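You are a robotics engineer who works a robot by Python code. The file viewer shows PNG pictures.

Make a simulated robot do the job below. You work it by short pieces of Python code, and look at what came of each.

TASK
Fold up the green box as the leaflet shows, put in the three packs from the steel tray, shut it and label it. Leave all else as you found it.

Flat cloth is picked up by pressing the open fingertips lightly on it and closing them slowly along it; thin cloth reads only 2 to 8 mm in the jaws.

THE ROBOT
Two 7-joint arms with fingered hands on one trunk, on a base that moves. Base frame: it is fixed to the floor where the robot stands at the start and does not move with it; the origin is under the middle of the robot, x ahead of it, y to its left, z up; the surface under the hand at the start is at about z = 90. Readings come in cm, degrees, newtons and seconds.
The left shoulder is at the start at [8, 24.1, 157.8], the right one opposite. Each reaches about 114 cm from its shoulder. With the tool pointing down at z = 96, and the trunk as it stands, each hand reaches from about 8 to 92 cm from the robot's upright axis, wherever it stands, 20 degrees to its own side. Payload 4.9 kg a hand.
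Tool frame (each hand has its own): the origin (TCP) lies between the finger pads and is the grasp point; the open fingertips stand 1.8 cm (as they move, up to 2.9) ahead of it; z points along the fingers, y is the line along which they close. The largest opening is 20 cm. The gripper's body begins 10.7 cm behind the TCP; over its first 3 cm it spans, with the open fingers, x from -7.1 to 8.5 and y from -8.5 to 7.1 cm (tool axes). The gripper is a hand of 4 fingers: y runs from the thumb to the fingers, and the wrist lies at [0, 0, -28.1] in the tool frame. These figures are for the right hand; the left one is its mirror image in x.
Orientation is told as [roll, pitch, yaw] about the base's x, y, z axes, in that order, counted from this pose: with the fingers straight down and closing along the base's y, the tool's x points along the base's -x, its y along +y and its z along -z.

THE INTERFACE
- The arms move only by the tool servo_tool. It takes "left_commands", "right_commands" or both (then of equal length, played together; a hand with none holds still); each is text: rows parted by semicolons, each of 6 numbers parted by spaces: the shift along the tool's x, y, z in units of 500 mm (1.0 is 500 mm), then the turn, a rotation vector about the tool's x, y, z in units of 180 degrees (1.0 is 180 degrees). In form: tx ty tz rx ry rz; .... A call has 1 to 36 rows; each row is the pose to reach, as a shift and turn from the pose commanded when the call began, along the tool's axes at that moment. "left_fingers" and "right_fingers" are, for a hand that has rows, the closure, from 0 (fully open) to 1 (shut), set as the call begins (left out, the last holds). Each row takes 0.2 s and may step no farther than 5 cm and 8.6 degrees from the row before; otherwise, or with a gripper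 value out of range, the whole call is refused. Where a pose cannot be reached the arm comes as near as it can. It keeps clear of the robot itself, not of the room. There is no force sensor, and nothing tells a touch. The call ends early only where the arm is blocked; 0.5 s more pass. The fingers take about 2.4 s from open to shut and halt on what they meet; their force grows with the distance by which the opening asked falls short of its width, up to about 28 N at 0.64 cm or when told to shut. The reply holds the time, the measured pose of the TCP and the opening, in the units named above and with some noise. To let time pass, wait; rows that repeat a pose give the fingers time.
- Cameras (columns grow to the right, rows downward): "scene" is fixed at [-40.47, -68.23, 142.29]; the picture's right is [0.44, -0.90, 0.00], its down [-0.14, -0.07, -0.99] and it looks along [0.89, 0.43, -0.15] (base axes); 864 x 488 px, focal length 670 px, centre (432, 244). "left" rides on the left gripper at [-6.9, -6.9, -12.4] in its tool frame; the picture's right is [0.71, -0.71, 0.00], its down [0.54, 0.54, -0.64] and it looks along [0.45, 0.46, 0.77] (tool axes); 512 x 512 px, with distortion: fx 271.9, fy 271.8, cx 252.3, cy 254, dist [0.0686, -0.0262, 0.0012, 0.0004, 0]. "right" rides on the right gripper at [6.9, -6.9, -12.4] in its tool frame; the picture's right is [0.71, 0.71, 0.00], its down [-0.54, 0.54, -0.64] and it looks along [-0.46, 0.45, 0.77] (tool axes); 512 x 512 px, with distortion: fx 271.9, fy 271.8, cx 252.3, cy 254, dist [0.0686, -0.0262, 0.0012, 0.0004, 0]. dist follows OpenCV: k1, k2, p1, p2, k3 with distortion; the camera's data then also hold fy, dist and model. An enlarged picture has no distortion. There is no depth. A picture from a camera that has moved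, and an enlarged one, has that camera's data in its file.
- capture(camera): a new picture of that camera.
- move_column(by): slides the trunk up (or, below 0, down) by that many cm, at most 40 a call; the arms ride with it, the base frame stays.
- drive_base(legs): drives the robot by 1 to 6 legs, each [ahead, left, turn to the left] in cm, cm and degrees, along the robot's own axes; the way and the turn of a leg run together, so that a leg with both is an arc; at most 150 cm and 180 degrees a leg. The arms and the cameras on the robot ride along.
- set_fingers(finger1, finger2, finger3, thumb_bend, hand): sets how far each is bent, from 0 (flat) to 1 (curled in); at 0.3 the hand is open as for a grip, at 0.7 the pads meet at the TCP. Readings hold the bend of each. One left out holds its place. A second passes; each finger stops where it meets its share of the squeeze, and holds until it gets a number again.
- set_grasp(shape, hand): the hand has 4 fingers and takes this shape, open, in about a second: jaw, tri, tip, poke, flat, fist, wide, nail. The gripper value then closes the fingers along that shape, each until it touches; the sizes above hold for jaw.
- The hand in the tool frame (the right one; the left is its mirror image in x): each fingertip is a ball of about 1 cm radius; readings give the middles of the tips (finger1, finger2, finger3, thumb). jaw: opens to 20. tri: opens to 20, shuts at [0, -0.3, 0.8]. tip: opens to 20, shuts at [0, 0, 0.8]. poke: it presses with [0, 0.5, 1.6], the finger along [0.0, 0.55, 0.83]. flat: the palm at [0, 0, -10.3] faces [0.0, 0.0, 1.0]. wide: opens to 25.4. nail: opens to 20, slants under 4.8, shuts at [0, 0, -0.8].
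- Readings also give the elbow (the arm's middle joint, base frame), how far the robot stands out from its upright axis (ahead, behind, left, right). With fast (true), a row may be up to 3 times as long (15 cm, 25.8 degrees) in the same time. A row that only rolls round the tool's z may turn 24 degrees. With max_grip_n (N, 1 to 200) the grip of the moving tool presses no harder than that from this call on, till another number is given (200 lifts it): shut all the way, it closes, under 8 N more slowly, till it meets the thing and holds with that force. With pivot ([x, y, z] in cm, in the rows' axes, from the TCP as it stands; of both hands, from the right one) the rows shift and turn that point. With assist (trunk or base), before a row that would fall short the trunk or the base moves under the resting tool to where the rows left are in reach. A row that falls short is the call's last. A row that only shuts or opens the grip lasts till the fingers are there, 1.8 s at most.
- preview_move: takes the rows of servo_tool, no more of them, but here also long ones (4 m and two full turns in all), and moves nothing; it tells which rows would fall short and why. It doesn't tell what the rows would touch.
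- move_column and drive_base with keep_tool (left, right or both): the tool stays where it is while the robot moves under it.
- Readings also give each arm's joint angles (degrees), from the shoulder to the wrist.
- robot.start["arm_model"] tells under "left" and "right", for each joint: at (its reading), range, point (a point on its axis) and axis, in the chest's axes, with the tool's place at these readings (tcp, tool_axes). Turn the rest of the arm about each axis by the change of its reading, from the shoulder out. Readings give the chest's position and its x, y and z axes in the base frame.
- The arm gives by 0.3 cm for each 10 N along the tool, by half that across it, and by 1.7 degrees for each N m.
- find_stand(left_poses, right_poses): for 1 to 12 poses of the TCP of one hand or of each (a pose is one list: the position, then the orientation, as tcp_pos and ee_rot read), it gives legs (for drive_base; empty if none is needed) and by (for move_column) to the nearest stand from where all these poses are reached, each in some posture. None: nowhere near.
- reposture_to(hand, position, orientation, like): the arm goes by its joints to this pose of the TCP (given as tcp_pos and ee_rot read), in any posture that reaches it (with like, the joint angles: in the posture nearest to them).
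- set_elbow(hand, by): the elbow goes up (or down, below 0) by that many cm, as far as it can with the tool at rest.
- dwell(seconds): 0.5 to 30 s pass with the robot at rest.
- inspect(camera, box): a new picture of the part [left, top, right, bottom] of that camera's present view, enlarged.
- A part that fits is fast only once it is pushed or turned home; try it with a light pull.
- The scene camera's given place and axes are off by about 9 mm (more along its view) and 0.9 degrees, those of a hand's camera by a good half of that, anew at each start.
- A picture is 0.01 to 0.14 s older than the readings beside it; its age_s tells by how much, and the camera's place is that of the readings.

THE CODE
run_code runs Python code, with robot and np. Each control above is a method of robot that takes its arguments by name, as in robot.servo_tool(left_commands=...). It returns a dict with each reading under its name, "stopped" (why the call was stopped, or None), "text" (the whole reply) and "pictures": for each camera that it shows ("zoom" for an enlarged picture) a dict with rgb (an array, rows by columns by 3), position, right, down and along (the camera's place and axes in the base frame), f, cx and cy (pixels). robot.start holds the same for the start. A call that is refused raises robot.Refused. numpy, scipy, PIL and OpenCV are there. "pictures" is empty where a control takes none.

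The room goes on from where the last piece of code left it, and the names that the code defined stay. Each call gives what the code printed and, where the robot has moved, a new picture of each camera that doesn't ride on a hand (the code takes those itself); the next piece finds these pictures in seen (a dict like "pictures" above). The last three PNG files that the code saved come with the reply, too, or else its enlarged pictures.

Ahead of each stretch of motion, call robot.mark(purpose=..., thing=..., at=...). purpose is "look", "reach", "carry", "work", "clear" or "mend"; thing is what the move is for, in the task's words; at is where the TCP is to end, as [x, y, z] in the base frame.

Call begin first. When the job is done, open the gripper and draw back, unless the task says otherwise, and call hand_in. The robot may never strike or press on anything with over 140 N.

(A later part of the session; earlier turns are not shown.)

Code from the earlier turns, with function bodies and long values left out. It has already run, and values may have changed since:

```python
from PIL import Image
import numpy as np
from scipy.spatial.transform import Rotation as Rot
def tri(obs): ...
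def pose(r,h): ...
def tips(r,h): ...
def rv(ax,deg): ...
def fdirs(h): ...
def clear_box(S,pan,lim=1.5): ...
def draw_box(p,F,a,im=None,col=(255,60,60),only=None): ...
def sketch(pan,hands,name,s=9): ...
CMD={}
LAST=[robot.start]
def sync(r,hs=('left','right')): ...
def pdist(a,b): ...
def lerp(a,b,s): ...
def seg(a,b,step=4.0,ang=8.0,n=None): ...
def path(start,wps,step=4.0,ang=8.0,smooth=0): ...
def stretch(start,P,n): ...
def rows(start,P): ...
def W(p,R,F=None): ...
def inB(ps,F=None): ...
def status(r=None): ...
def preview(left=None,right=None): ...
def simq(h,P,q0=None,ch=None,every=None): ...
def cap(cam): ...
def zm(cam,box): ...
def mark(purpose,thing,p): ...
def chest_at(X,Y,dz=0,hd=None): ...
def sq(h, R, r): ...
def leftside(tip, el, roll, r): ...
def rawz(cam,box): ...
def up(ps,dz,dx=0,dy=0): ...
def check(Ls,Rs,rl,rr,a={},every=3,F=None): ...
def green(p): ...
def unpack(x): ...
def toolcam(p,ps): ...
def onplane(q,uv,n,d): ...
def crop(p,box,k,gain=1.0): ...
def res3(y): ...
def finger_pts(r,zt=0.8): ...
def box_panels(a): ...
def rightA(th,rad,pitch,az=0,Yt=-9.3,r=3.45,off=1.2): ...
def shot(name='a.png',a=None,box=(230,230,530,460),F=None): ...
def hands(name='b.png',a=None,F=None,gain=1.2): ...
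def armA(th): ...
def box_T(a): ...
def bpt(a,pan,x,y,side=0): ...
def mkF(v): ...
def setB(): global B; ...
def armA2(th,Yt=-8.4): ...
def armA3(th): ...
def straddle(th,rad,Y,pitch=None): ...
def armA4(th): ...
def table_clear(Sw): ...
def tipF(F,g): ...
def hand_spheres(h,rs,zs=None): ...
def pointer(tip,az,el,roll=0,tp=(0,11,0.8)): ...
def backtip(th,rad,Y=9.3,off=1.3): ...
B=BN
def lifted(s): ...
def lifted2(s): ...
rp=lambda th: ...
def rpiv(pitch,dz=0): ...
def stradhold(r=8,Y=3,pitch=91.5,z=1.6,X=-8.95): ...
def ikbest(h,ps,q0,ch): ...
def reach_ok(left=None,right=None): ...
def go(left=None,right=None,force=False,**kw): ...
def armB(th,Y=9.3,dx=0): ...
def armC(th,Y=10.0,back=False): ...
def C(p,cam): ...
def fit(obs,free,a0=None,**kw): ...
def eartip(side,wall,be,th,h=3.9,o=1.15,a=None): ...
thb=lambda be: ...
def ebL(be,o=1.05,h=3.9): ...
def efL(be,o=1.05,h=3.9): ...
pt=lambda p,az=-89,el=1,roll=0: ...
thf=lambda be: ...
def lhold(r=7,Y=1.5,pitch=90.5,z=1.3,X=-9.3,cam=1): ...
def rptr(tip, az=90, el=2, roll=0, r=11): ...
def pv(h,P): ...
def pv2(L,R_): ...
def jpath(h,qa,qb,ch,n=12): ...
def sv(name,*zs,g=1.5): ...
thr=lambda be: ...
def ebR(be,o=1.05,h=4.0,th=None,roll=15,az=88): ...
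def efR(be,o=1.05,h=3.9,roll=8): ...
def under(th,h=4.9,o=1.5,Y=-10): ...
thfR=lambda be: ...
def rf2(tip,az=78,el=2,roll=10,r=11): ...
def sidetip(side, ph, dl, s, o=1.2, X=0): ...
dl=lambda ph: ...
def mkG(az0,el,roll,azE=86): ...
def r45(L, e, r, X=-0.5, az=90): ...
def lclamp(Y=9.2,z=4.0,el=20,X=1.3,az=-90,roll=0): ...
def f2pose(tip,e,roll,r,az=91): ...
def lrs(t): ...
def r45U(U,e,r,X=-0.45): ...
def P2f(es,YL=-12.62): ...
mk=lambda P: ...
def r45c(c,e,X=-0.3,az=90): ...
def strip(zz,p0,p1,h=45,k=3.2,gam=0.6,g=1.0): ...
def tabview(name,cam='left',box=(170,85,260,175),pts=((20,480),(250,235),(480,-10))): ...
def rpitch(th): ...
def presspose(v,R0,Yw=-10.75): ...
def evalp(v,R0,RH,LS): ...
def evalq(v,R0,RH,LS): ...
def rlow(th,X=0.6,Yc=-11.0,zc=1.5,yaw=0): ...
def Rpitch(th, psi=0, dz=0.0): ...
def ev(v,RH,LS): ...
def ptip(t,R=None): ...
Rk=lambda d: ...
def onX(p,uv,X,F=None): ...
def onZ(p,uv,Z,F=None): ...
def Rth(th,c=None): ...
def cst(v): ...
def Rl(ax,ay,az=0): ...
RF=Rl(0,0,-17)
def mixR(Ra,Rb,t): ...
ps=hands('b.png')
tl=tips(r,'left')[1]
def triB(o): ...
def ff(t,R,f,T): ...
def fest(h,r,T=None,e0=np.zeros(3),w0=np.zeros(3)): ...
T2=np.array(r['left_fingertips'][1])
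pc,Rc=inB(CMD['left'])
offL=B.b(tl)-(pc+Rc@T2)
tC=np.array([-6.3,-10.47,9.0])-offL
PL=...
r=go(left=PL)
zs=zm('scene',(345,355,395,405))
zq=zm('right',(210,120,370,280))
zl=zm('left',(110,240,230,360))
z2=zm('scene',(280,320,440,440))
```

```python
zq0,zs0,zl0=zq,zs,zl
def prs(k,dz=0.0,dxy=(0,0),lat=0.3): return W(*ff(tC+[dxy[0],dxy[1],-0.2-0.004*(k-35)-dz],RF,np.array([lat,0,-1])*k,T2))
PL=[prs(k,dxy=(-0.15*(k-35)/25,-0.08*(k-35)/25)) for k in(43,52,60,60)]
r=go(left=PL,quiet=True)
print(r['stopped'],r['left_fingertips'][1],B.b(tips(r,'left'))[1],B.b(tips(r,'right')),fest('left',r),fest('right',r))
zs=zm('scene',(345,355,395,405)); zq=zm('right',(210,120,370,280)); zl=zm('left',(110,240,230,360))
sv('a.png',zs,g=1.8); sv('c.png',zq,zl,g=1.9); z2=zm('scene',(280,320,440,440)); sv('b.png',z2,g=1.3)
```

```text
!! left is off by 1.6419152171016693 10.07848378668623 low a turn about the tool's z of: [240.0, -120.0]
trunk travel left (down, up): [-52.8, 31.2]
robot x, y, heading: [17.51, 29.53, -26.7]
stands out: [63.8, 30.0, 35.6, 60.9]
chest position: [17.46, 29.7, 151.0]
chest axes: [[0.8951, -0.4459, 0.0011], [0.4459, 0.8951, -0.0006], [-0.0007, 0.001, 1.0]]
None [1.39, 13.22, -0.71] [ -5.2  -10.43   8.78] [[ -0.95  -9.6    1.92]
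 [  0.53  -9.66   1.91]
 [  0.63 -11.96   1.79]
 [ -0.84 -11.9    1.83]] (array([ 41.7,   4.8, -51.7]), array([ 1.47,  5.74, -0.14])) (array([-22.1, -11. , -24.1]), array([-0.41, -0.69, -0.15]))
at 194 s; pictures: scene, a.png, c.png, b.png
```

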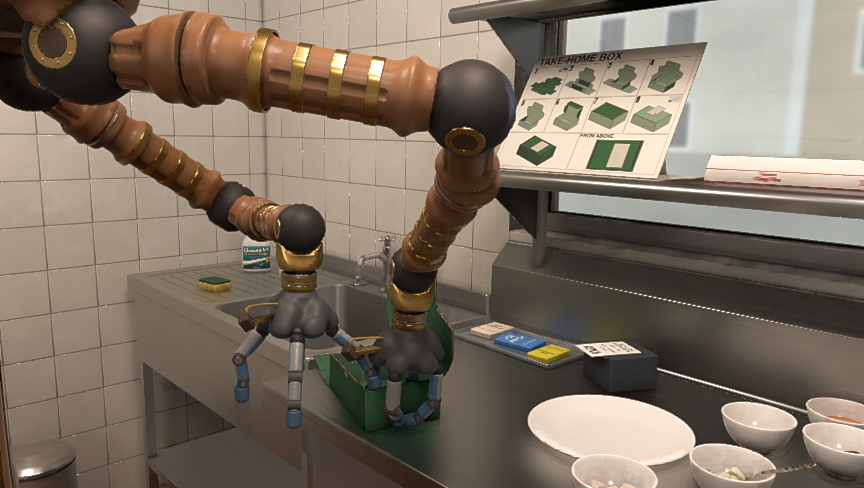

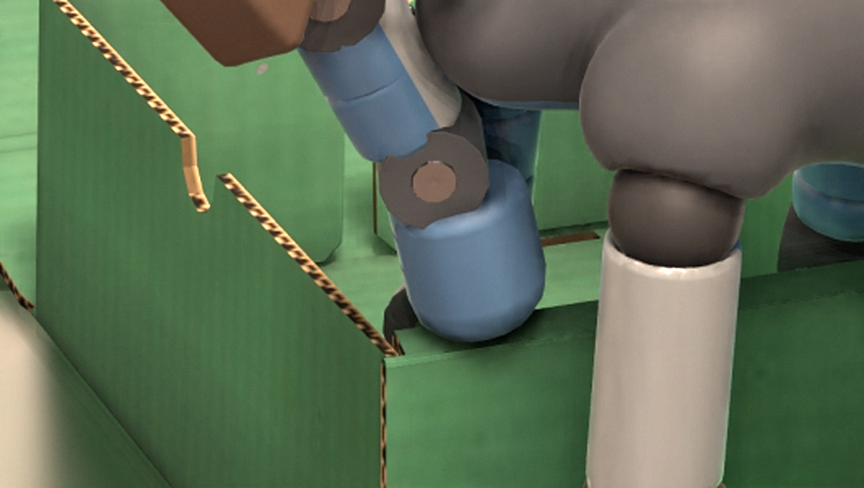

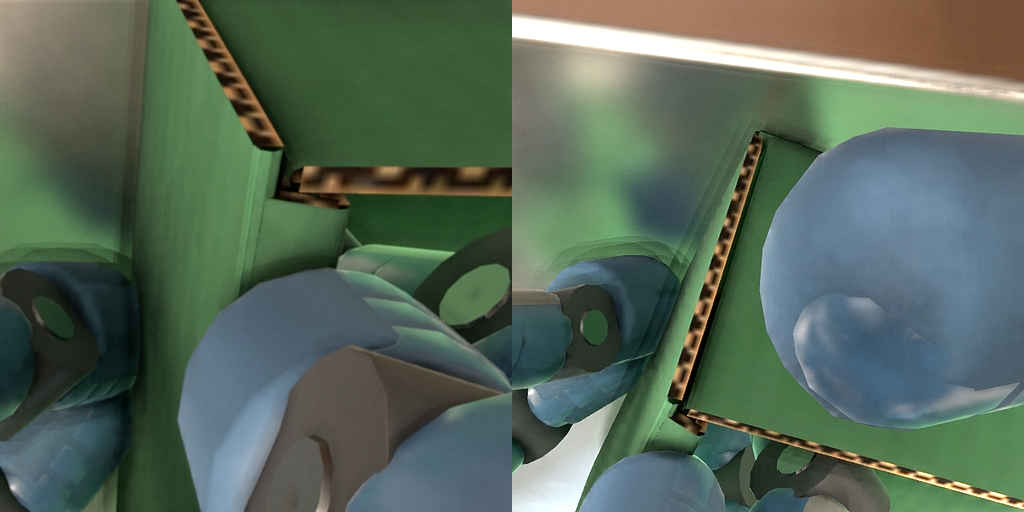

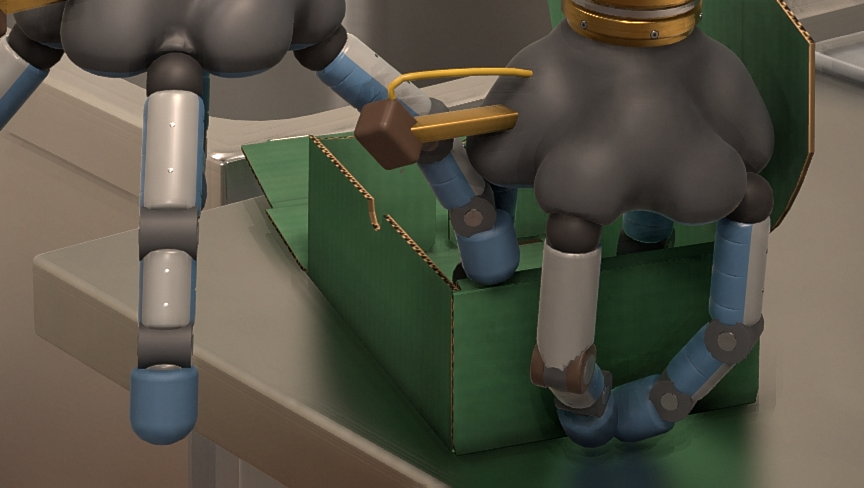

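```python
def crp(z,c,w,s):
    im=np.clip(z['rgb']*2.0,0,255).astype(np.uint8); return np.array(Image.fromarray(im).crop((c[0]-w,c[1]-w,c[0]+w,c[1]+w)).resize((s,s),Image.BICUBIC))
za=zm('right',(275,160,335,220)); zb=zm('left',(130,315,190,375))
Image.fromarray(np.vstack([np.hstack([crp(zq0,(305,200),96,512),crp(zl0,(200,385),96,512)]),np.hstack([np.clip(za['rgb']*2.,0,255),np.clip(zb['rgb']*2.,0,255)]).astype(np.uint8)])).save('a.png')
ps=hands('b.png',gain=1.5)
print(B.b(za['position']),B.b(zb['position']))
```

```text
[ -9.95 -13.28  14.37] [-26.73 -12.95  20.4 ]
at 194 s; pictures: a.png, b.png
```

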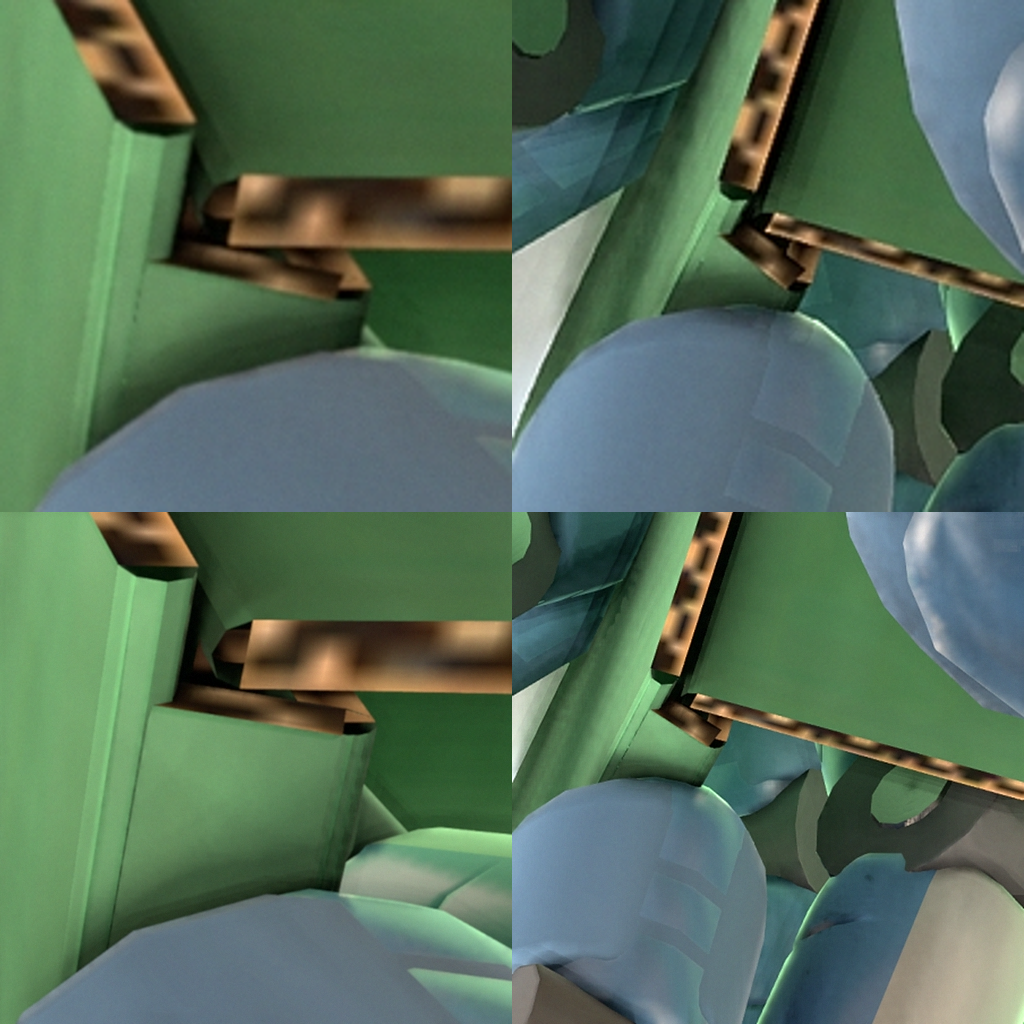

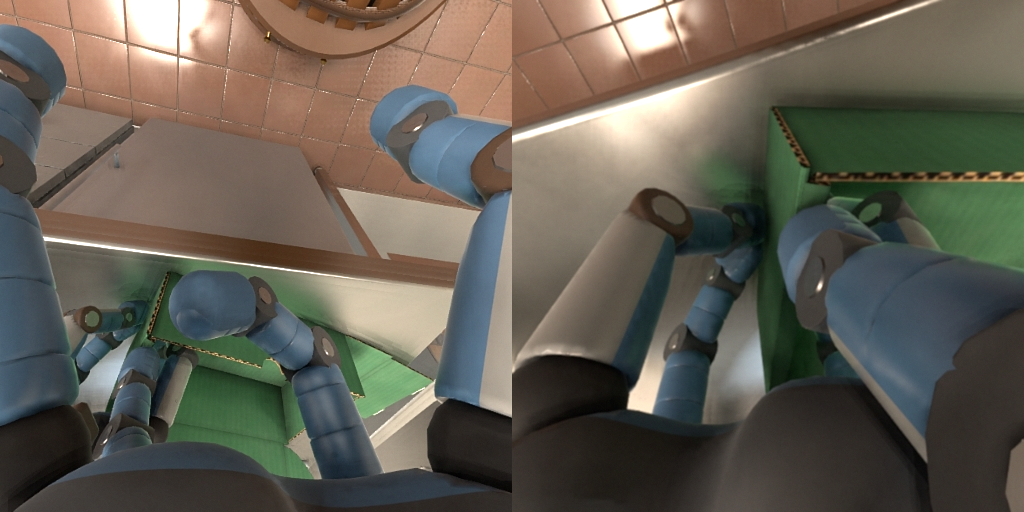

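```python
import os,glob
print(os.getcwd()); fs=sorted(glob.glob('*_zoom.png'),key=lambda s:int(s.split('_')[0])); print(len(fs),fs[-5:]); print(os.listdir('.')[:20])
try: print(Image.open(fs[-1]).info)
except Exception as e: print(e)
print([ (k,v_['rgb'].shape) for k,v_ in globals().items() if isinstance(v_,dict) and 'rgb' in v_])
```

```text
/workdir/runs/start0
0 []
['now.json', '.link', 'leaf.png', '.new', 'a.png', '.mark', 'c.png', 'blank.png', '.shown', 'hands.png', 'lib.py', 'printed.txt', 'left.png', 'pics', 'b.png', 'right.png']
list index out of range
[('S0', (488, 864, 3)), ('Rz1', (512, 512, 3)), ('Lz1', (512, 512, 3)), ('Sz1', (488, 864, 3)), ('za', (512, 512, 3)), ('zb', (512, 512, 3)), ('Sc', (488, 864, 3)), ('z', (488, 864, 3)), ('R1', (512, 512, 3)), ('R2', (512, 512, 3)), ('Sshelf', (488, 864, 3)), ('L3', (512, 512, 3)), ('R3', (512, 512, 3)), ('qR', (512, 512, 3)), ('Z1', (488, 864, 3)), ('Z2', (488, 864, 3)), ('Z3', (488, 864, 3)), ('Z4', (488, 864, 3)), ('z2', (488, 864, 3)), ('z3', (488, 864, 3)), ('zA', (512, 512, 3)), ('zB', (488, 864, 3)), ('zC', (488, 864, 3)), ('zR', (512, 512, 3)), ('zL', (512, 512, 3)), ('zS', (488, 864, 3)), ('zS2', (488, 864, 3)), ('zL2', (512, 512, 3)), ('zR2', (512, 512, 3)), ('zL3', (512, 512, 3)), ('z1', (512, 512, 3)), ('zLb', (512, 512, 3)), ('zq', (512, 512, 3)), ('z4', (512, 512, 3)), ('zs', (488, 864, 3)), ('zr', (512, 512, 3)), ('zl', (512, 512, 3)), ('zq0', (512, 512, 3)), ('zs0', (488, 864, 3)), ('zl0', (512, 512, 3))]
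at 194 s; pictures: none, as the robot has not moved
```

```python
fs=sorted(glob.glob('pics/*_zoom.png'),key=lambda s:int(os.path.basename(s).split('_')[0])); print(len(fs),[os.path.basename(f)[:-9] for f in fs[-70:]])
sel=fs[-66:-24]
T=[]
for f_ in sel:
    im=Image.open(f_).convert('RGB').resize((200,200)); im=Image.fromarray(np.clip(np.array(im)*1.6,0,255).astype(np.uint8))
    from PIL import ImageDraw; ImageDraw.Draw(im).text((2,2),os.path.basename(f_)[:-9],fill=(255,255,0)); T.append(np.array(im))
Image.fromarray(np.vstack([np.hstack(T[i:i+7]) for i in range(0,42,7)])).save('a.png')
```

```text
257 ['572', '573', '574', '576', '577', '578', '579', '580', '581', '582', '583', '586', '587', '588', '589', '592', '593', '594', '595', '596', '600', '601', '602', '603', '605', '606', '607', '608', '618', '619', '620', '621', '622', '624', '625', '628', '631', '634', '635', '646', '649', '650', '653', '663', '669', '675', '676', '679', '680', '684', '685', '686', '690', '693', '694', '695', '701', '704', '706', '707', '710', '711', '712', '713', '717', '718', '719', '720', '722', '723']
at 194 s; pictures: a.png
```

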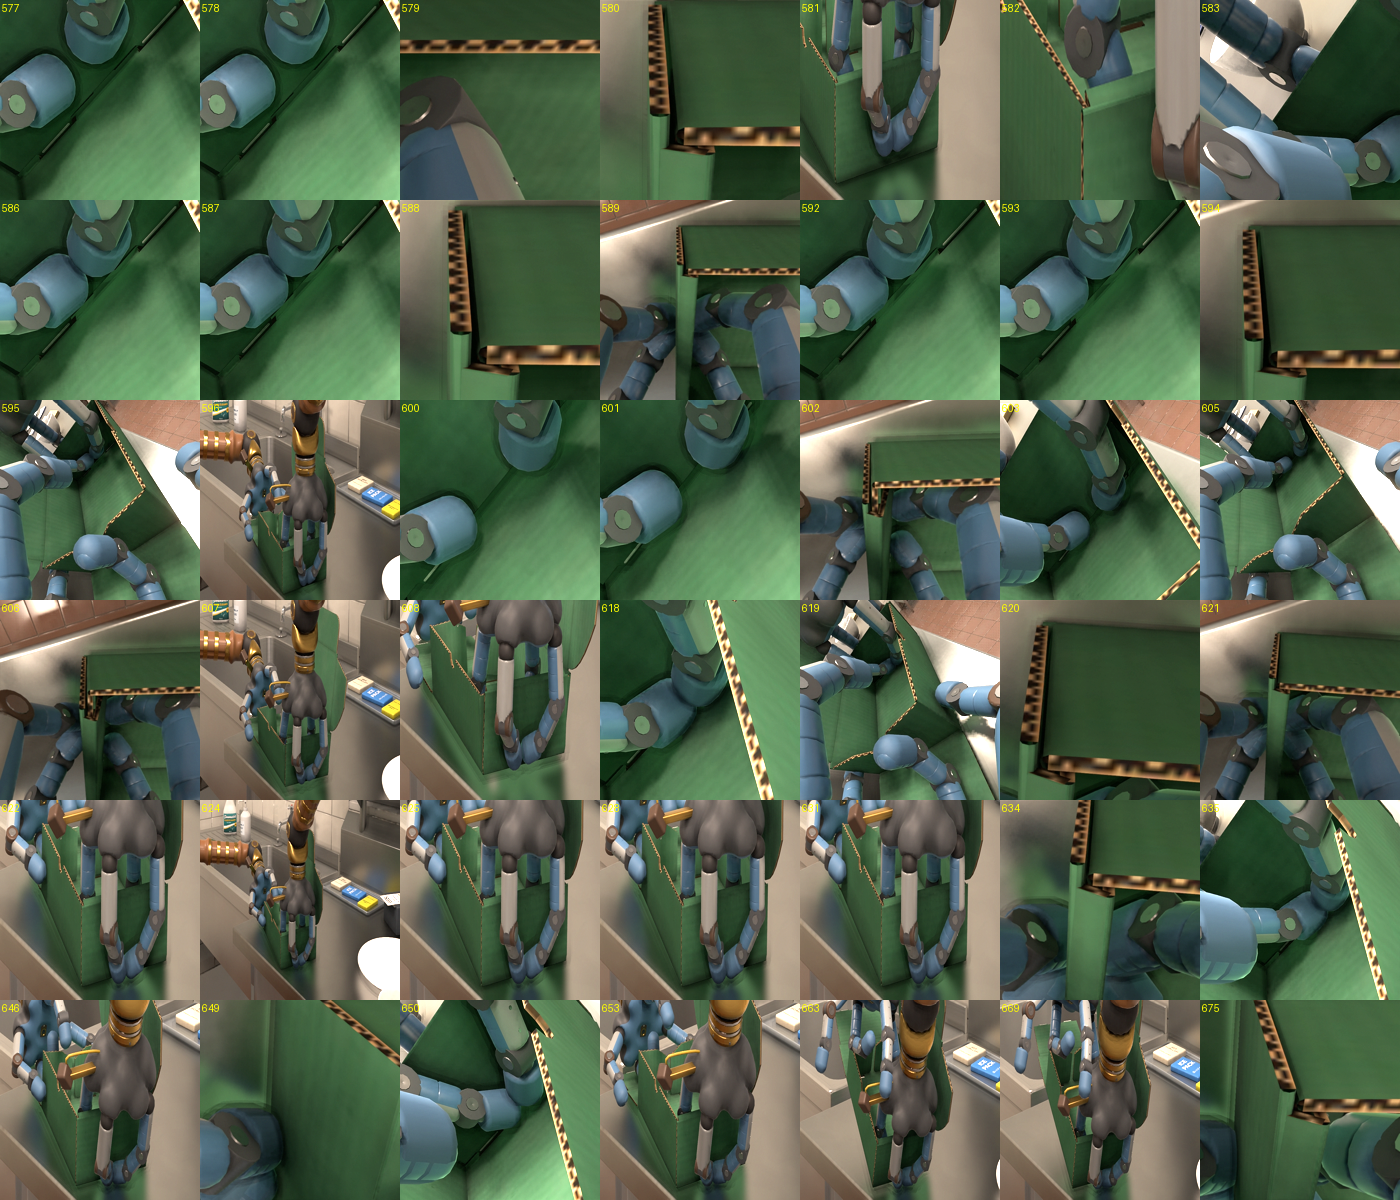

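```python
def ld(n): return np.array(Image.open('pics/%d_zoom.png'%n).convert('RGB')).astype(float)
def cg(im,box,s=8,gam=0.6,g=1.7):
    c=Image.fromarray(np.clip(255*(im/255)**gam*g,0,255).astype(np.uint8)).crop(box); return np.array(c.resize((c.width*s,c.height*s),Image.BICUBIC))
A_=cg(ld(650),(150,310,290,440),5); B_=cg(ld(635),(150,315,290,445),5); C_=cg((ld(592)+ld(593))/2,(60,290,200,420),5); D_=cg((ld(592)+ld(593))/2,(330,10,470,140),5)
Image.fromarray(np.vstack([np.hstack([A_,B_]),np.hstack([C_,D_])])).save('a.png')
zt=zm('scene',(318,338,358,362)); sv('c.png',zt,g=1.6)
```

```text
at 194 s; pictures: a.png, c.png
```

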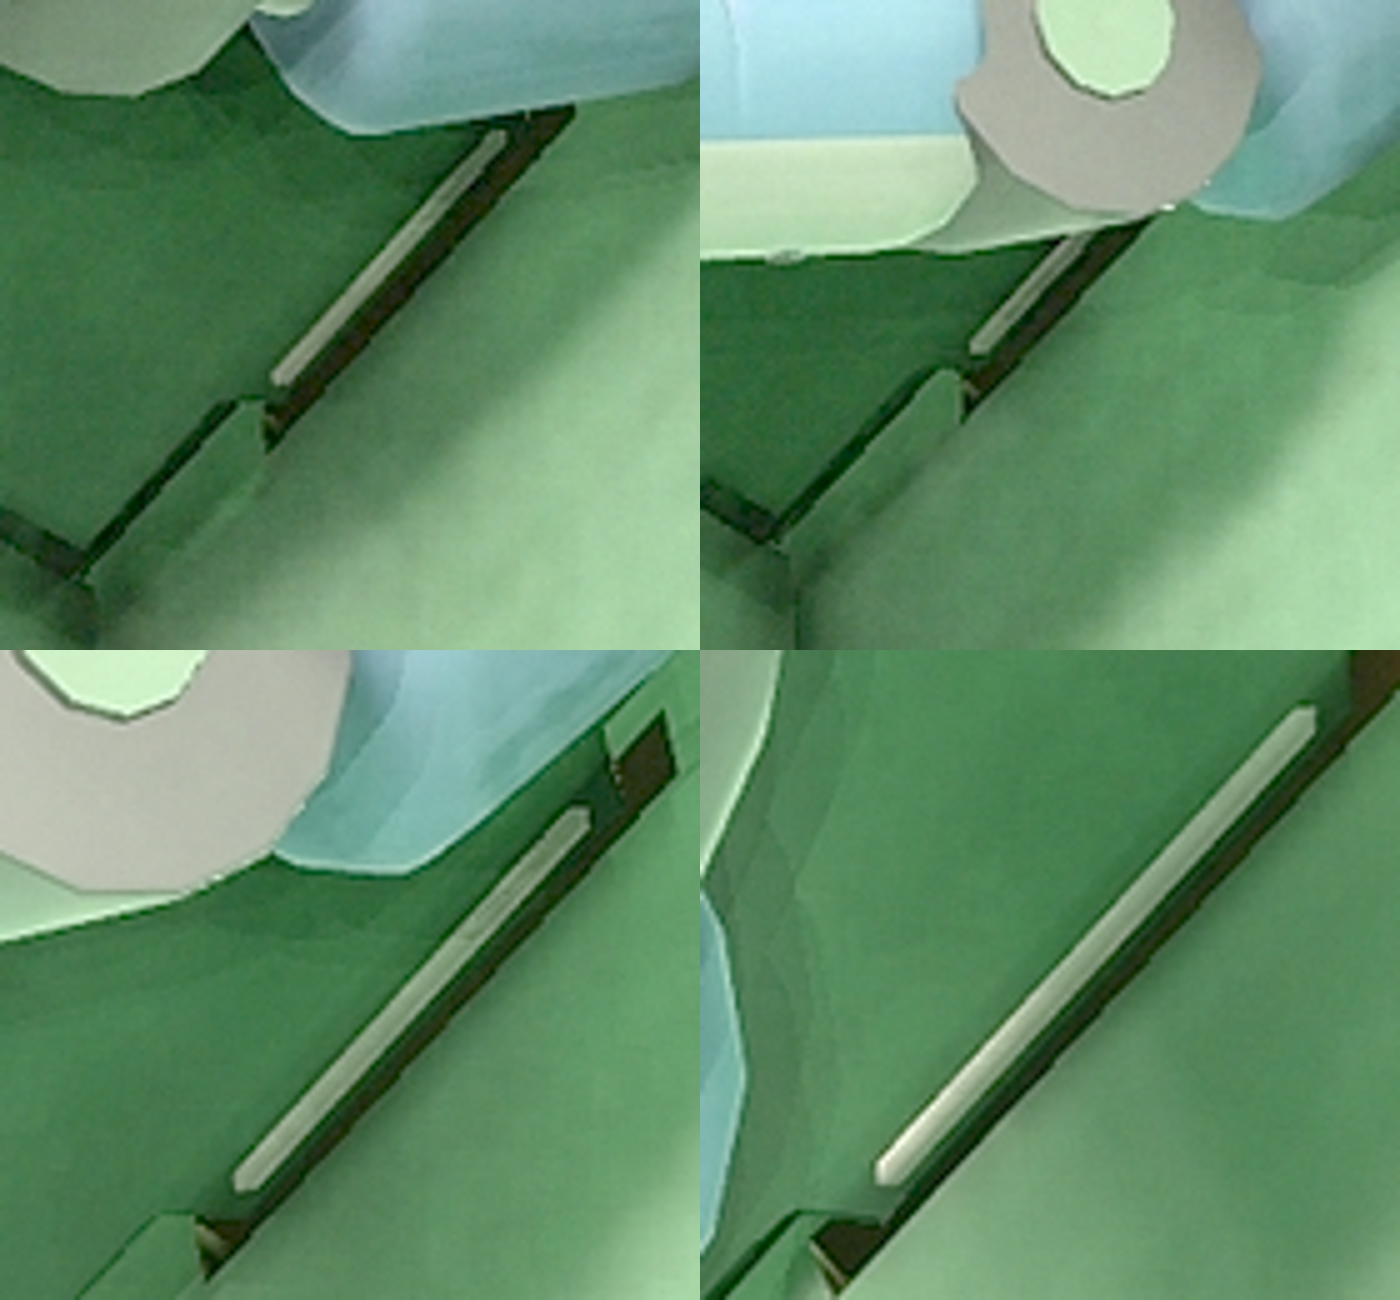

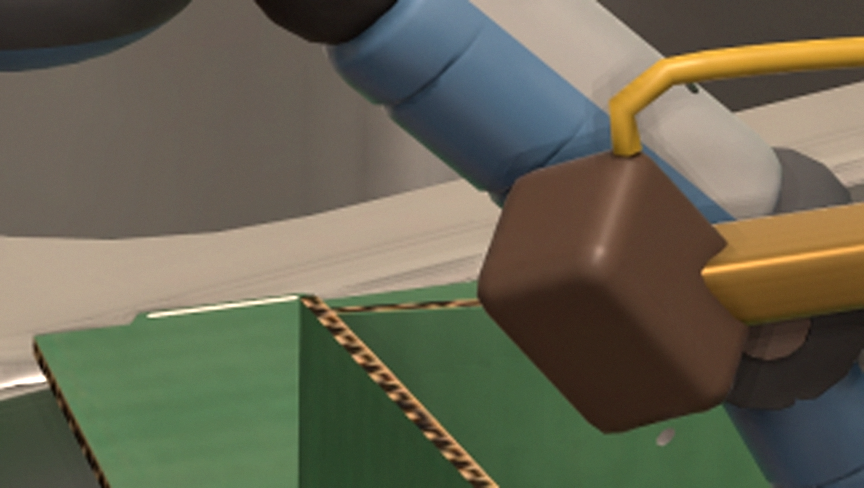

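```python
za0,zb0=za,zb
r=go(right=[CMD['right']]*3,quiet=True,max_grip_n=10)
def rep():
    print(r['clock'],r['stopped'],r['left_fingertips'][1],B.b(tips(r,'left'))[1],B.b(tips(r,'right')),r['right_gripper_width'],fest('left',r),fest('right',r))
rep()
za=zm('right',(275,160,335,220)); zb=zm('left',(130,315,190,375))
Image.fromarray(np.vstack([np.hstack([za0['rgb'],zb0['rgb']]),np.hstack([za['rgb'],zb['rgb']])]).astype(float).__mul__(2).clip(0,255).astype(np.uint8)).save('a.png')
z2=zm('scene',(280,320,440,440)); sv('b.png',z2,g=1.3)
```

```text
!! left is off by 1.5401486645352116 10.17264794475044 w a turn about the tool's z of: [190.0, -220.0]
trunk travel left (down, up): [-52.8, 31.2]
robot x, y, heading: [17.51, 29.54, -26.7]
stands out: [63.8, 30.0, 35.7, 60.9]
chest position: [17.46, 29.67, 150.99]
chest axes: [[0.8952, -0.4458, 0.001], [0.4458, 0.8952, -0.0004], [-0.0007, 0.0008, 1.0]]
195.0 None [1.33, 13.37, -0.82] [ -5.   -10.48   8.82] [[ -1.05  -9.55   1.94]
 [  0.47  -9.62   1.85]
 [  0.69 -11.94   1.75]
 [ -0.86 -11.93   1.65]] 2.61 (array([ 36.8,   0.3, -48.9]), array([ 1.6 ,  5.76, -0.09])) (array([-22.1, -12. , -25.1]), array([-0.31, -0.85, -0.16]))
at 195 s; pictures: scene, a.png, b.png
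```

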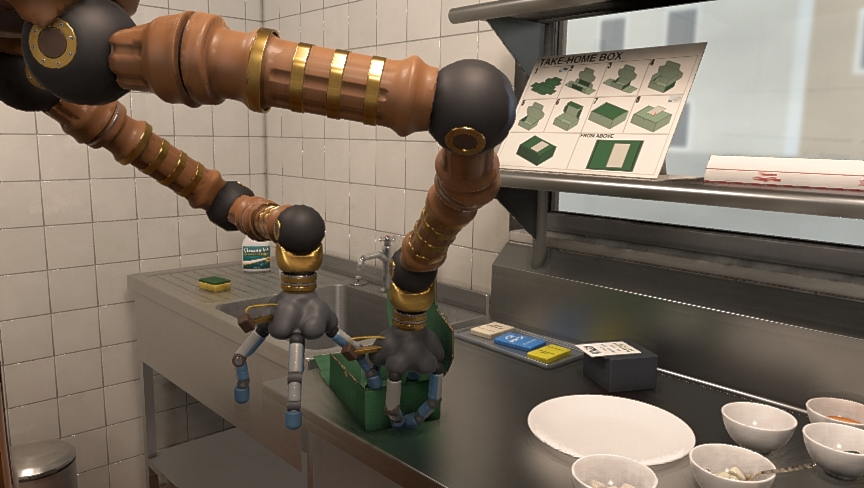

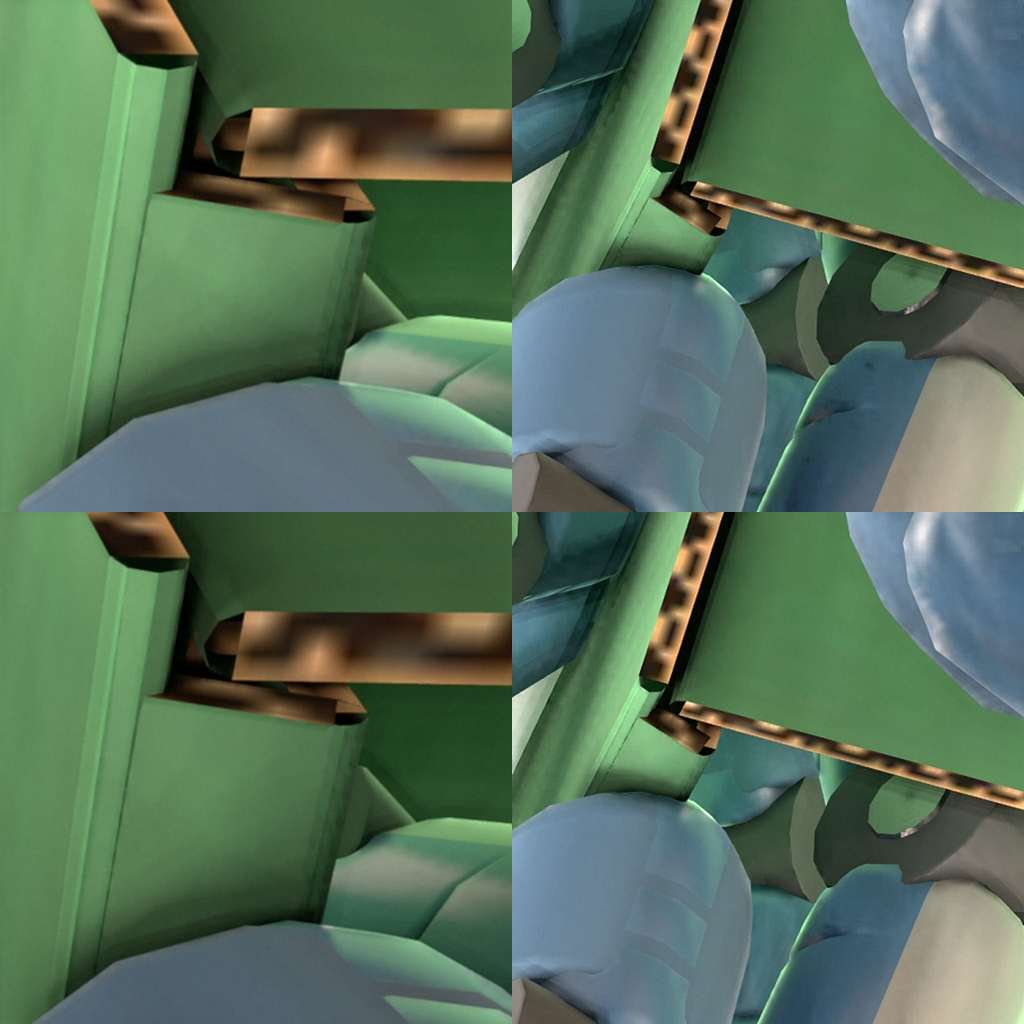

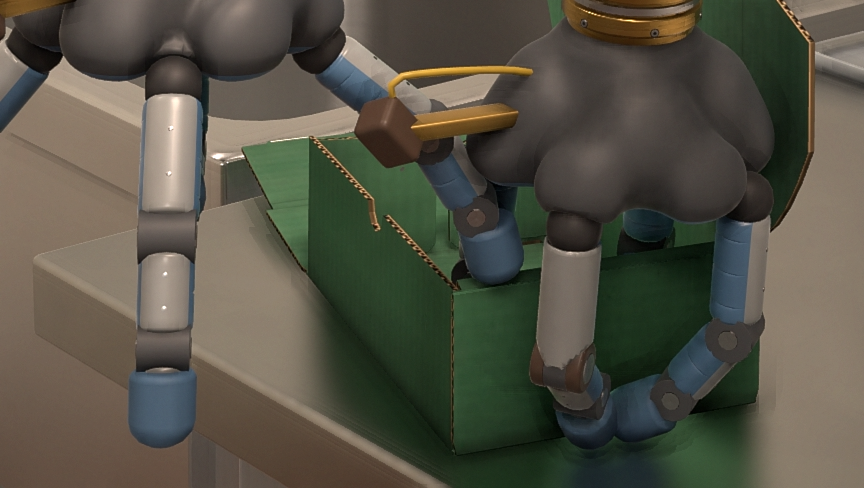

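```python
pts=dict(s_out=((146,183),(133,204)),s_in=((335,213),(188,241)),fw_end_top_in=((233,168),(171,199)),ow_top_out=((110,43),(127,166)),ow_top_in=((188,46),(154,172)))
for k,(u,v_) in pts.items(): print(k,triB([(za,u),(zb,v_)]),'R',onX(za,u,-6.5).round(2),'L',onX(zb,v_,-6.5).round(2))
print('front wall top',[onX(zb,uv,-6.6).round(2) for uv in[(171,199),(511,296)]],[onX(za,uv,-6.6).round(2) for uv in[(233,168),(511,172)]])
zb2=zm('left',(140,325,170,355)); sv('a.png',zb2,zm('right',(280,160,325,205)),g=2.2)
```

```text
s_out (array([ -6.63, -11.04,   7.51]), ([0.05, 0.05],)) R [ -6.5 -11.    7.2] L [ -6.5  -10.98   7.45]
s_in (array([ -6.63, -10.47,   7.72]), ([0.04, 0.04],)) R [ -6.5  -10.4    7.42] L [ -6.5  -10.42   7.66]
fw_end_top_in (array([ -6.62, -10.72,   7.36]), ([0.04, 0.04],)) R [ -6.5  -10.66   7.08] L [ -6.5  -10.67   7.3 ]
ow_top_out (array([ -7.08, -11.22,   7.45]), ([0.04, 0.04],)) R [ -6.5  -10.86   5.98] L [ -6.5  -11.14   7.09]
ow_top_in (array([ -7.06, -10.97,   7.44]), ([0.03, 0.03],)) R [ -6.5  -10.57   6.01] L [ -6.5  -10.89   7.08]
front wall top [array([ -6.6 , -10.68,   7.36]), array([-6.6 , -7.39,  7.42])] [array([ -6.6 , -10.73,   7.29]), array([-6.6 , -9.77,  7.32])]
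at 195 s; pictures: a.png
```

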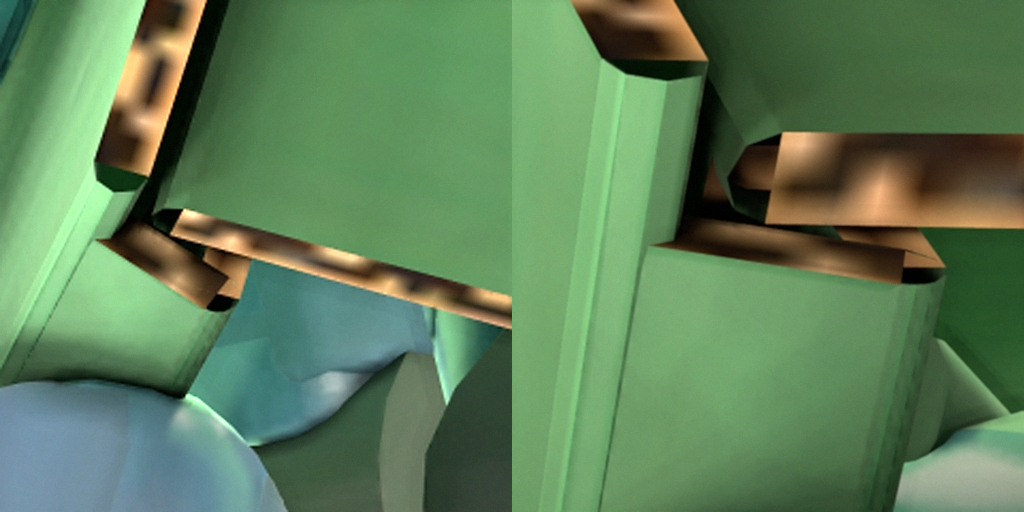

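```python
print(r['right_fingertips'],r['right_bend'],r['left_bend']); print(r['text'][:200])
fs=sorted(glob.glob('pics/*_left.png'),key=lambda s:int(os.path.basename(s).split('_')[0])); print(fs[-14:])
im=ld(605); Image.fromarray(np.hstack([cg(im,(270,150,400,280),4,gam=0.8,g=1.3),cg(ld(619),(230,190,360,320),4,gam=0.8,g=1.3)])).save('a.png')
zt=zm('scene',(331,347,361,367)); sv('c.png',zt,g=1.6)
```

```text
[[1.69, 0.39, 0.33], [0.5, 1.34, 0.38], [-1.2, -0.24, 0.22], [-0.05, -1.27, 0.34]] [0.69, 0.7, 0.71, 0.66] [0.27, 0.15, 1.0, 0.41]
clock: 195.0
left_tcp_pos: [47.64, 1.06, 98.16]
left_ee_rot: [-1.9, -0.8, -144.9]
left_gripper_width: 12.91
left_shape: fingers
left_bend: [0.27, 0.15, 1.0, 0.41]
left_fingertips: [[-11.36, -0.06, 0.5
['pics/555_left.png', 'pics/563_left.png', 'pics/626_left.png', 'pics/629_left.png', 'pics/632_left.png', 'pics/647_left.png', 'pics/654_left.png', 'pics/657_left.png', 'pics/664_left.png', 'pics/670_left.png', 'pics/673_left.png', 'pics/687_left.png', 'pics/702_left.png', 'pics/724_left.png']
at 195 s; pictures: a.png, c.png
```

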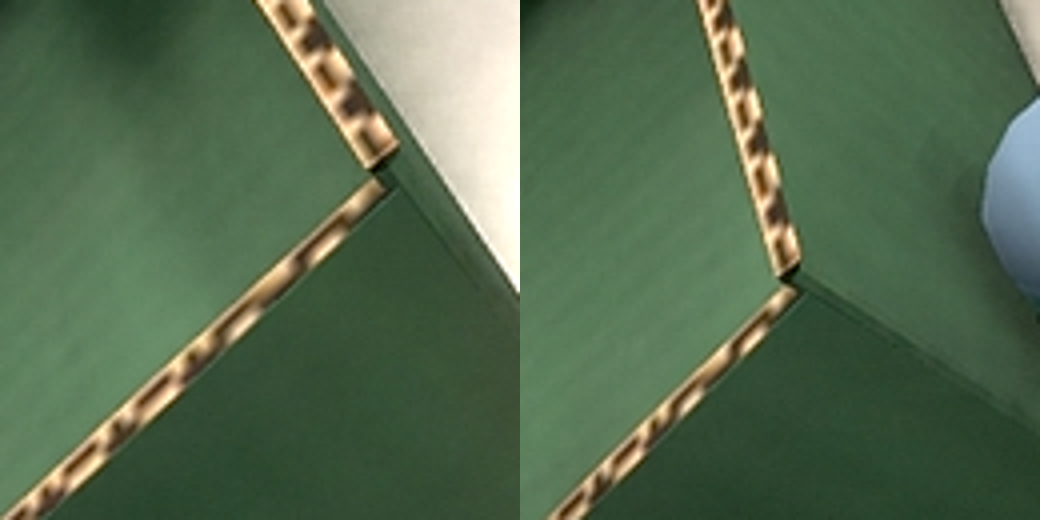

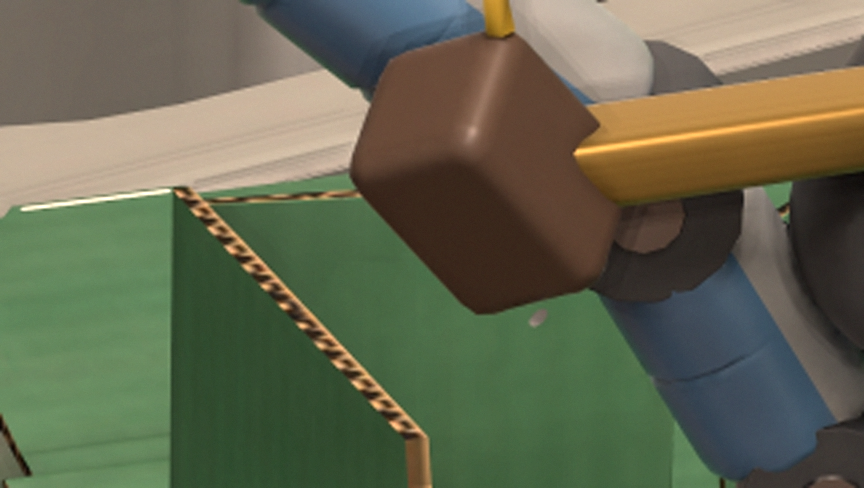

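```python
Tn=np.array([1.2,12.2,0.1])
mark('work','green box: press the right inner wall down',CMD['left'][0])
PL=[W(*ff([-5.3,-10.5,8.8],RF,[13,0,-27],Tn)),W(*ff([-5.5,-10.5,8.9],RF,[3,0,-8],Tn)),W(*ff([-5.9,-10.5,9.25],RF,[0,0,0],Tn))]
r=go(left=PL,quiet=True); rep()
za=zm('right',(275,160,335,220)); zb=zm('left',(110,270,230,390)); sv('a.png',za,zb,g=2.0)
```

```text
196.1 None [1.55, 12.31, -0.12] [ -5.95 -10.26   9.29] [[ -1.15  -9.57   1.79]
 [  0.37  -9.69   1.75]
 [  0.65 -12.08   1.62]
 [ -1.1  -12.09   1.44]] 2.59 (array([16.3, -0.3,  3.7]), array([-0.11, -0.15,  0.19])) (array([-15.6,  -7.1, -21.2]), array([-0.32, -0.68, -0.1 ]))
at 196 s; pictures: scene, a.png
```

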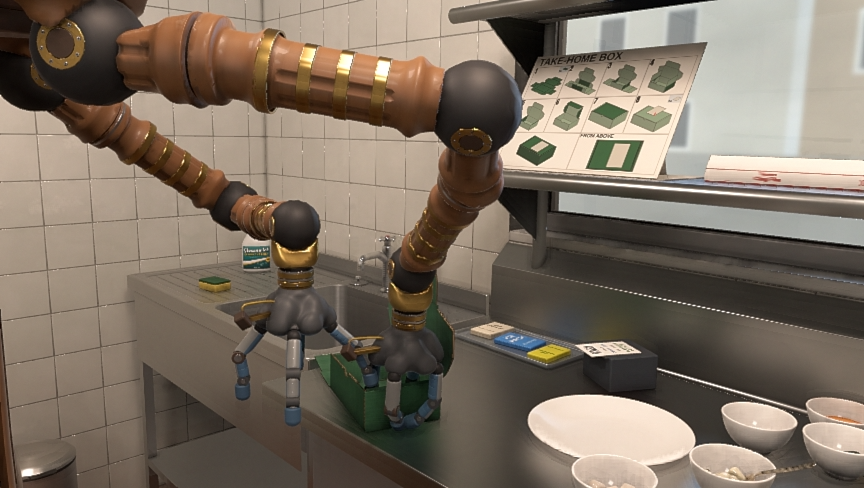

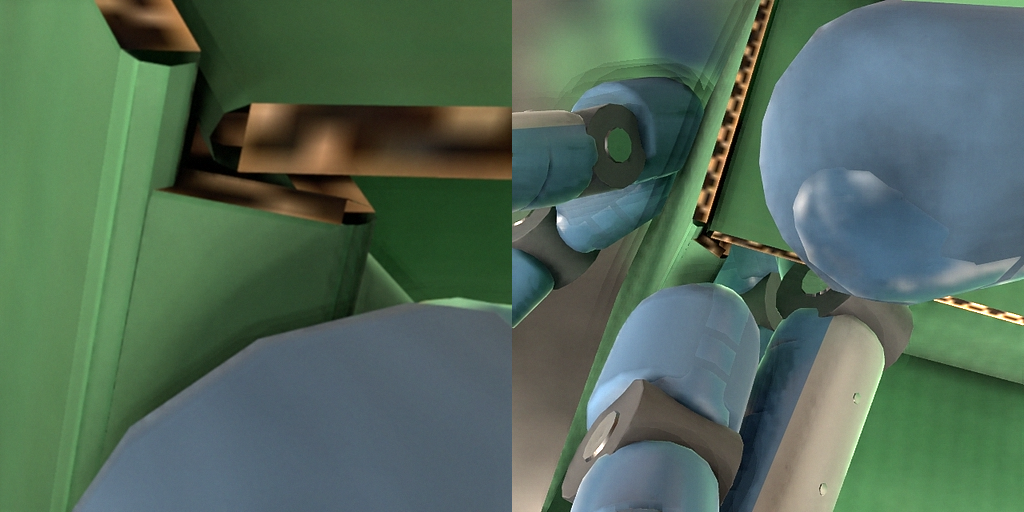

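```python
T2=np.array(r['left_fingertips'][1]); pc,Rc=inB(CMD['left']); offL=B.b(tips(r,'left')[1])-(pc+Rc@T2); print(offL)
RG=rv([0,1,0],4.5)@RF
tC=np.array([-6.35,-10.5,8.92])-np.array([-0.2,0.03,0.1])
def prs(k,lat=0.42): return W(*ff(tC-[0,0,0.005*k],RG,np.array([lat,0.03,-1])*k,T2))
PL=[W(*ff(tC+[0,0,0.2],RG,[0,0,0],T2))]+[prs(k) for k in(8,22,36,50,62,72,72)]
r=go(left=PL,quiet=True); rep()
za=zm('right',(275,160,335,220)); zb=zm('left',(110,270,230,390)); sv('a.png',za,zb,g=2.0)
z2=zm('scene',(280,320,440,440)); sv('b.png',z2,g=1.3)
```

```text
[-0.26 -0.07 -0.18]
STOPPED clock: 198.0
left_tcp_pos: [47.34, 0.09, 99.06]
left_ee_rot: [-4.4, -2.1, -144.4]
left_gripper_width: 12.91
left_shape: fingers
left_bend: [0.27, 0.19, 1.0, 0.41]
left_fingertips: [[-11.36, -0.06, 0.57], [1.62, 12.67, -0.49], [-2.64, 0.03, -5.77], [-0.02, -8.66, 0.93]]
left_joint angles: [13.1, 55.7, -97.8, 111.7, 60.0, -95.4, 71.6]
left_elbow: [70.12, 35.22, 125.46]
right_tcp_pos: [60.22, -13.07, 91.69]
right_ee_rot: [4.1, 6.6, -80.0]
right_gripper_width: 2.59
right_shape: jaw
right_bend: [0.69, 0.7, 0.71, 0.66]
right_fingertips: [[1.8, 0.38, 0.43], [0.5, 1.34, 0.38], [-1.3, -0.26, 0.23], [-0.01, -1.44, 0.43]]
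right_joint angles: [43.3, 86.0, -129.8, 107.0, 75.5, -46.7, 32.5]
right_elbow: [32.42, -36.37, 144.93]
left joints allow a turn about the tool's z of: [250.0, -110.0]
trunk travel left (down, up): [-52.9, 31.1]
robot x, y, heading: [17.55, 29.49, -26.7]
stands out: [64.4, 30.0, 34.7, 61.6]
chest position: [18.2, 28.97, 150.95]
chest axes: [[0.8951, -0.4459, -0.0049], [0.4459, 0.8951, 0.0016], [0.0037, -0.0036, 1.0]]
stopped in row 8 (left hand): the arm was blocked; the commanded pose is now the measured one
left B [-17.86  -8.99   9.37] err [ 0.11 -0.61  2.19] [ -3.18 -14.22  -0.12] w 12.91 q [13.1, 55.7, -97.8, 111.7, 60.0, -95.4, 71.6] bend [0.27, 0.19, 1.0, 0.41]
right B [  0.42 -11.18   2.  ] err [ 0.8  -0.05  0.64] [1.44 2.77 0.5 ] w 2.59 q [43.3, 86.0, -129.8, 107.0, 75.5, -46.7, 32.5] bend [0.69, 0.7, 0.71, 0.66]
t 198.0 stopped stopped in row 8 (left hand): the arm was blocked; the commanded pose is now the measured one
Traceback (most recent call last):
  File "code204", line 7, in <module>
    r=go(left=PL,quiet=True); rep()
  File "code69", line 14, in go
    r=_go(left,right,**kw)
RuntimeError: stopped
at 198 s; pictures: scene
```

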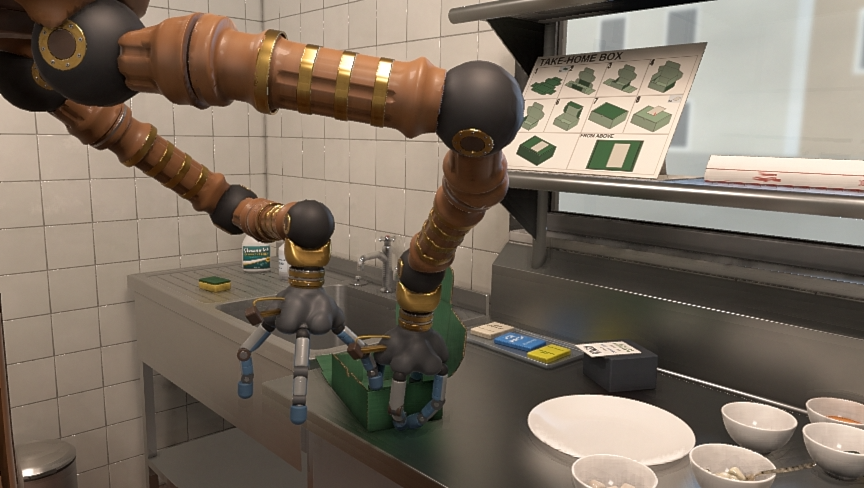

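```python
r=LAST[0]; print(r['clock']); print(inB(CMD['left'])[0],inB(pose(r,'left'))[0]); rep()
za=zm('right',(275,160,335,220)); zb=zm('left',(110,270,230,390)); sv('a.png',za,zb,g=2.0)
z2=zm('scene',(280,320,440,440)); sv('b.png',z2,g=1.3); ps=hands('c.png',gain=1.4)
```

```text
198.0
[-17.86  -8.99   9.37] [-17.86  -8.99   9.37]
198.0 stopped in row 8 (left hand): the arm was blocked; the commanded pose is now the measured one [1.62, 12.67, -0.49] [ -5.23 -10.86   8.82] [[ -0.69  -9.67   1.8 ]
 [  0.92  -9.81   1.77]
 [  1.21 -12.2    1.6 ]
 [ -0.55 -12.21   1.47]] 2.59 (array([0., 0., 0.]), array([0., 0., 0.])) (array([-52.4,   0.7, -20.5]), array([-0.85, -1.63, -0.3 ]))
at 198 s; pictures: a.png, b.png, c.png
```

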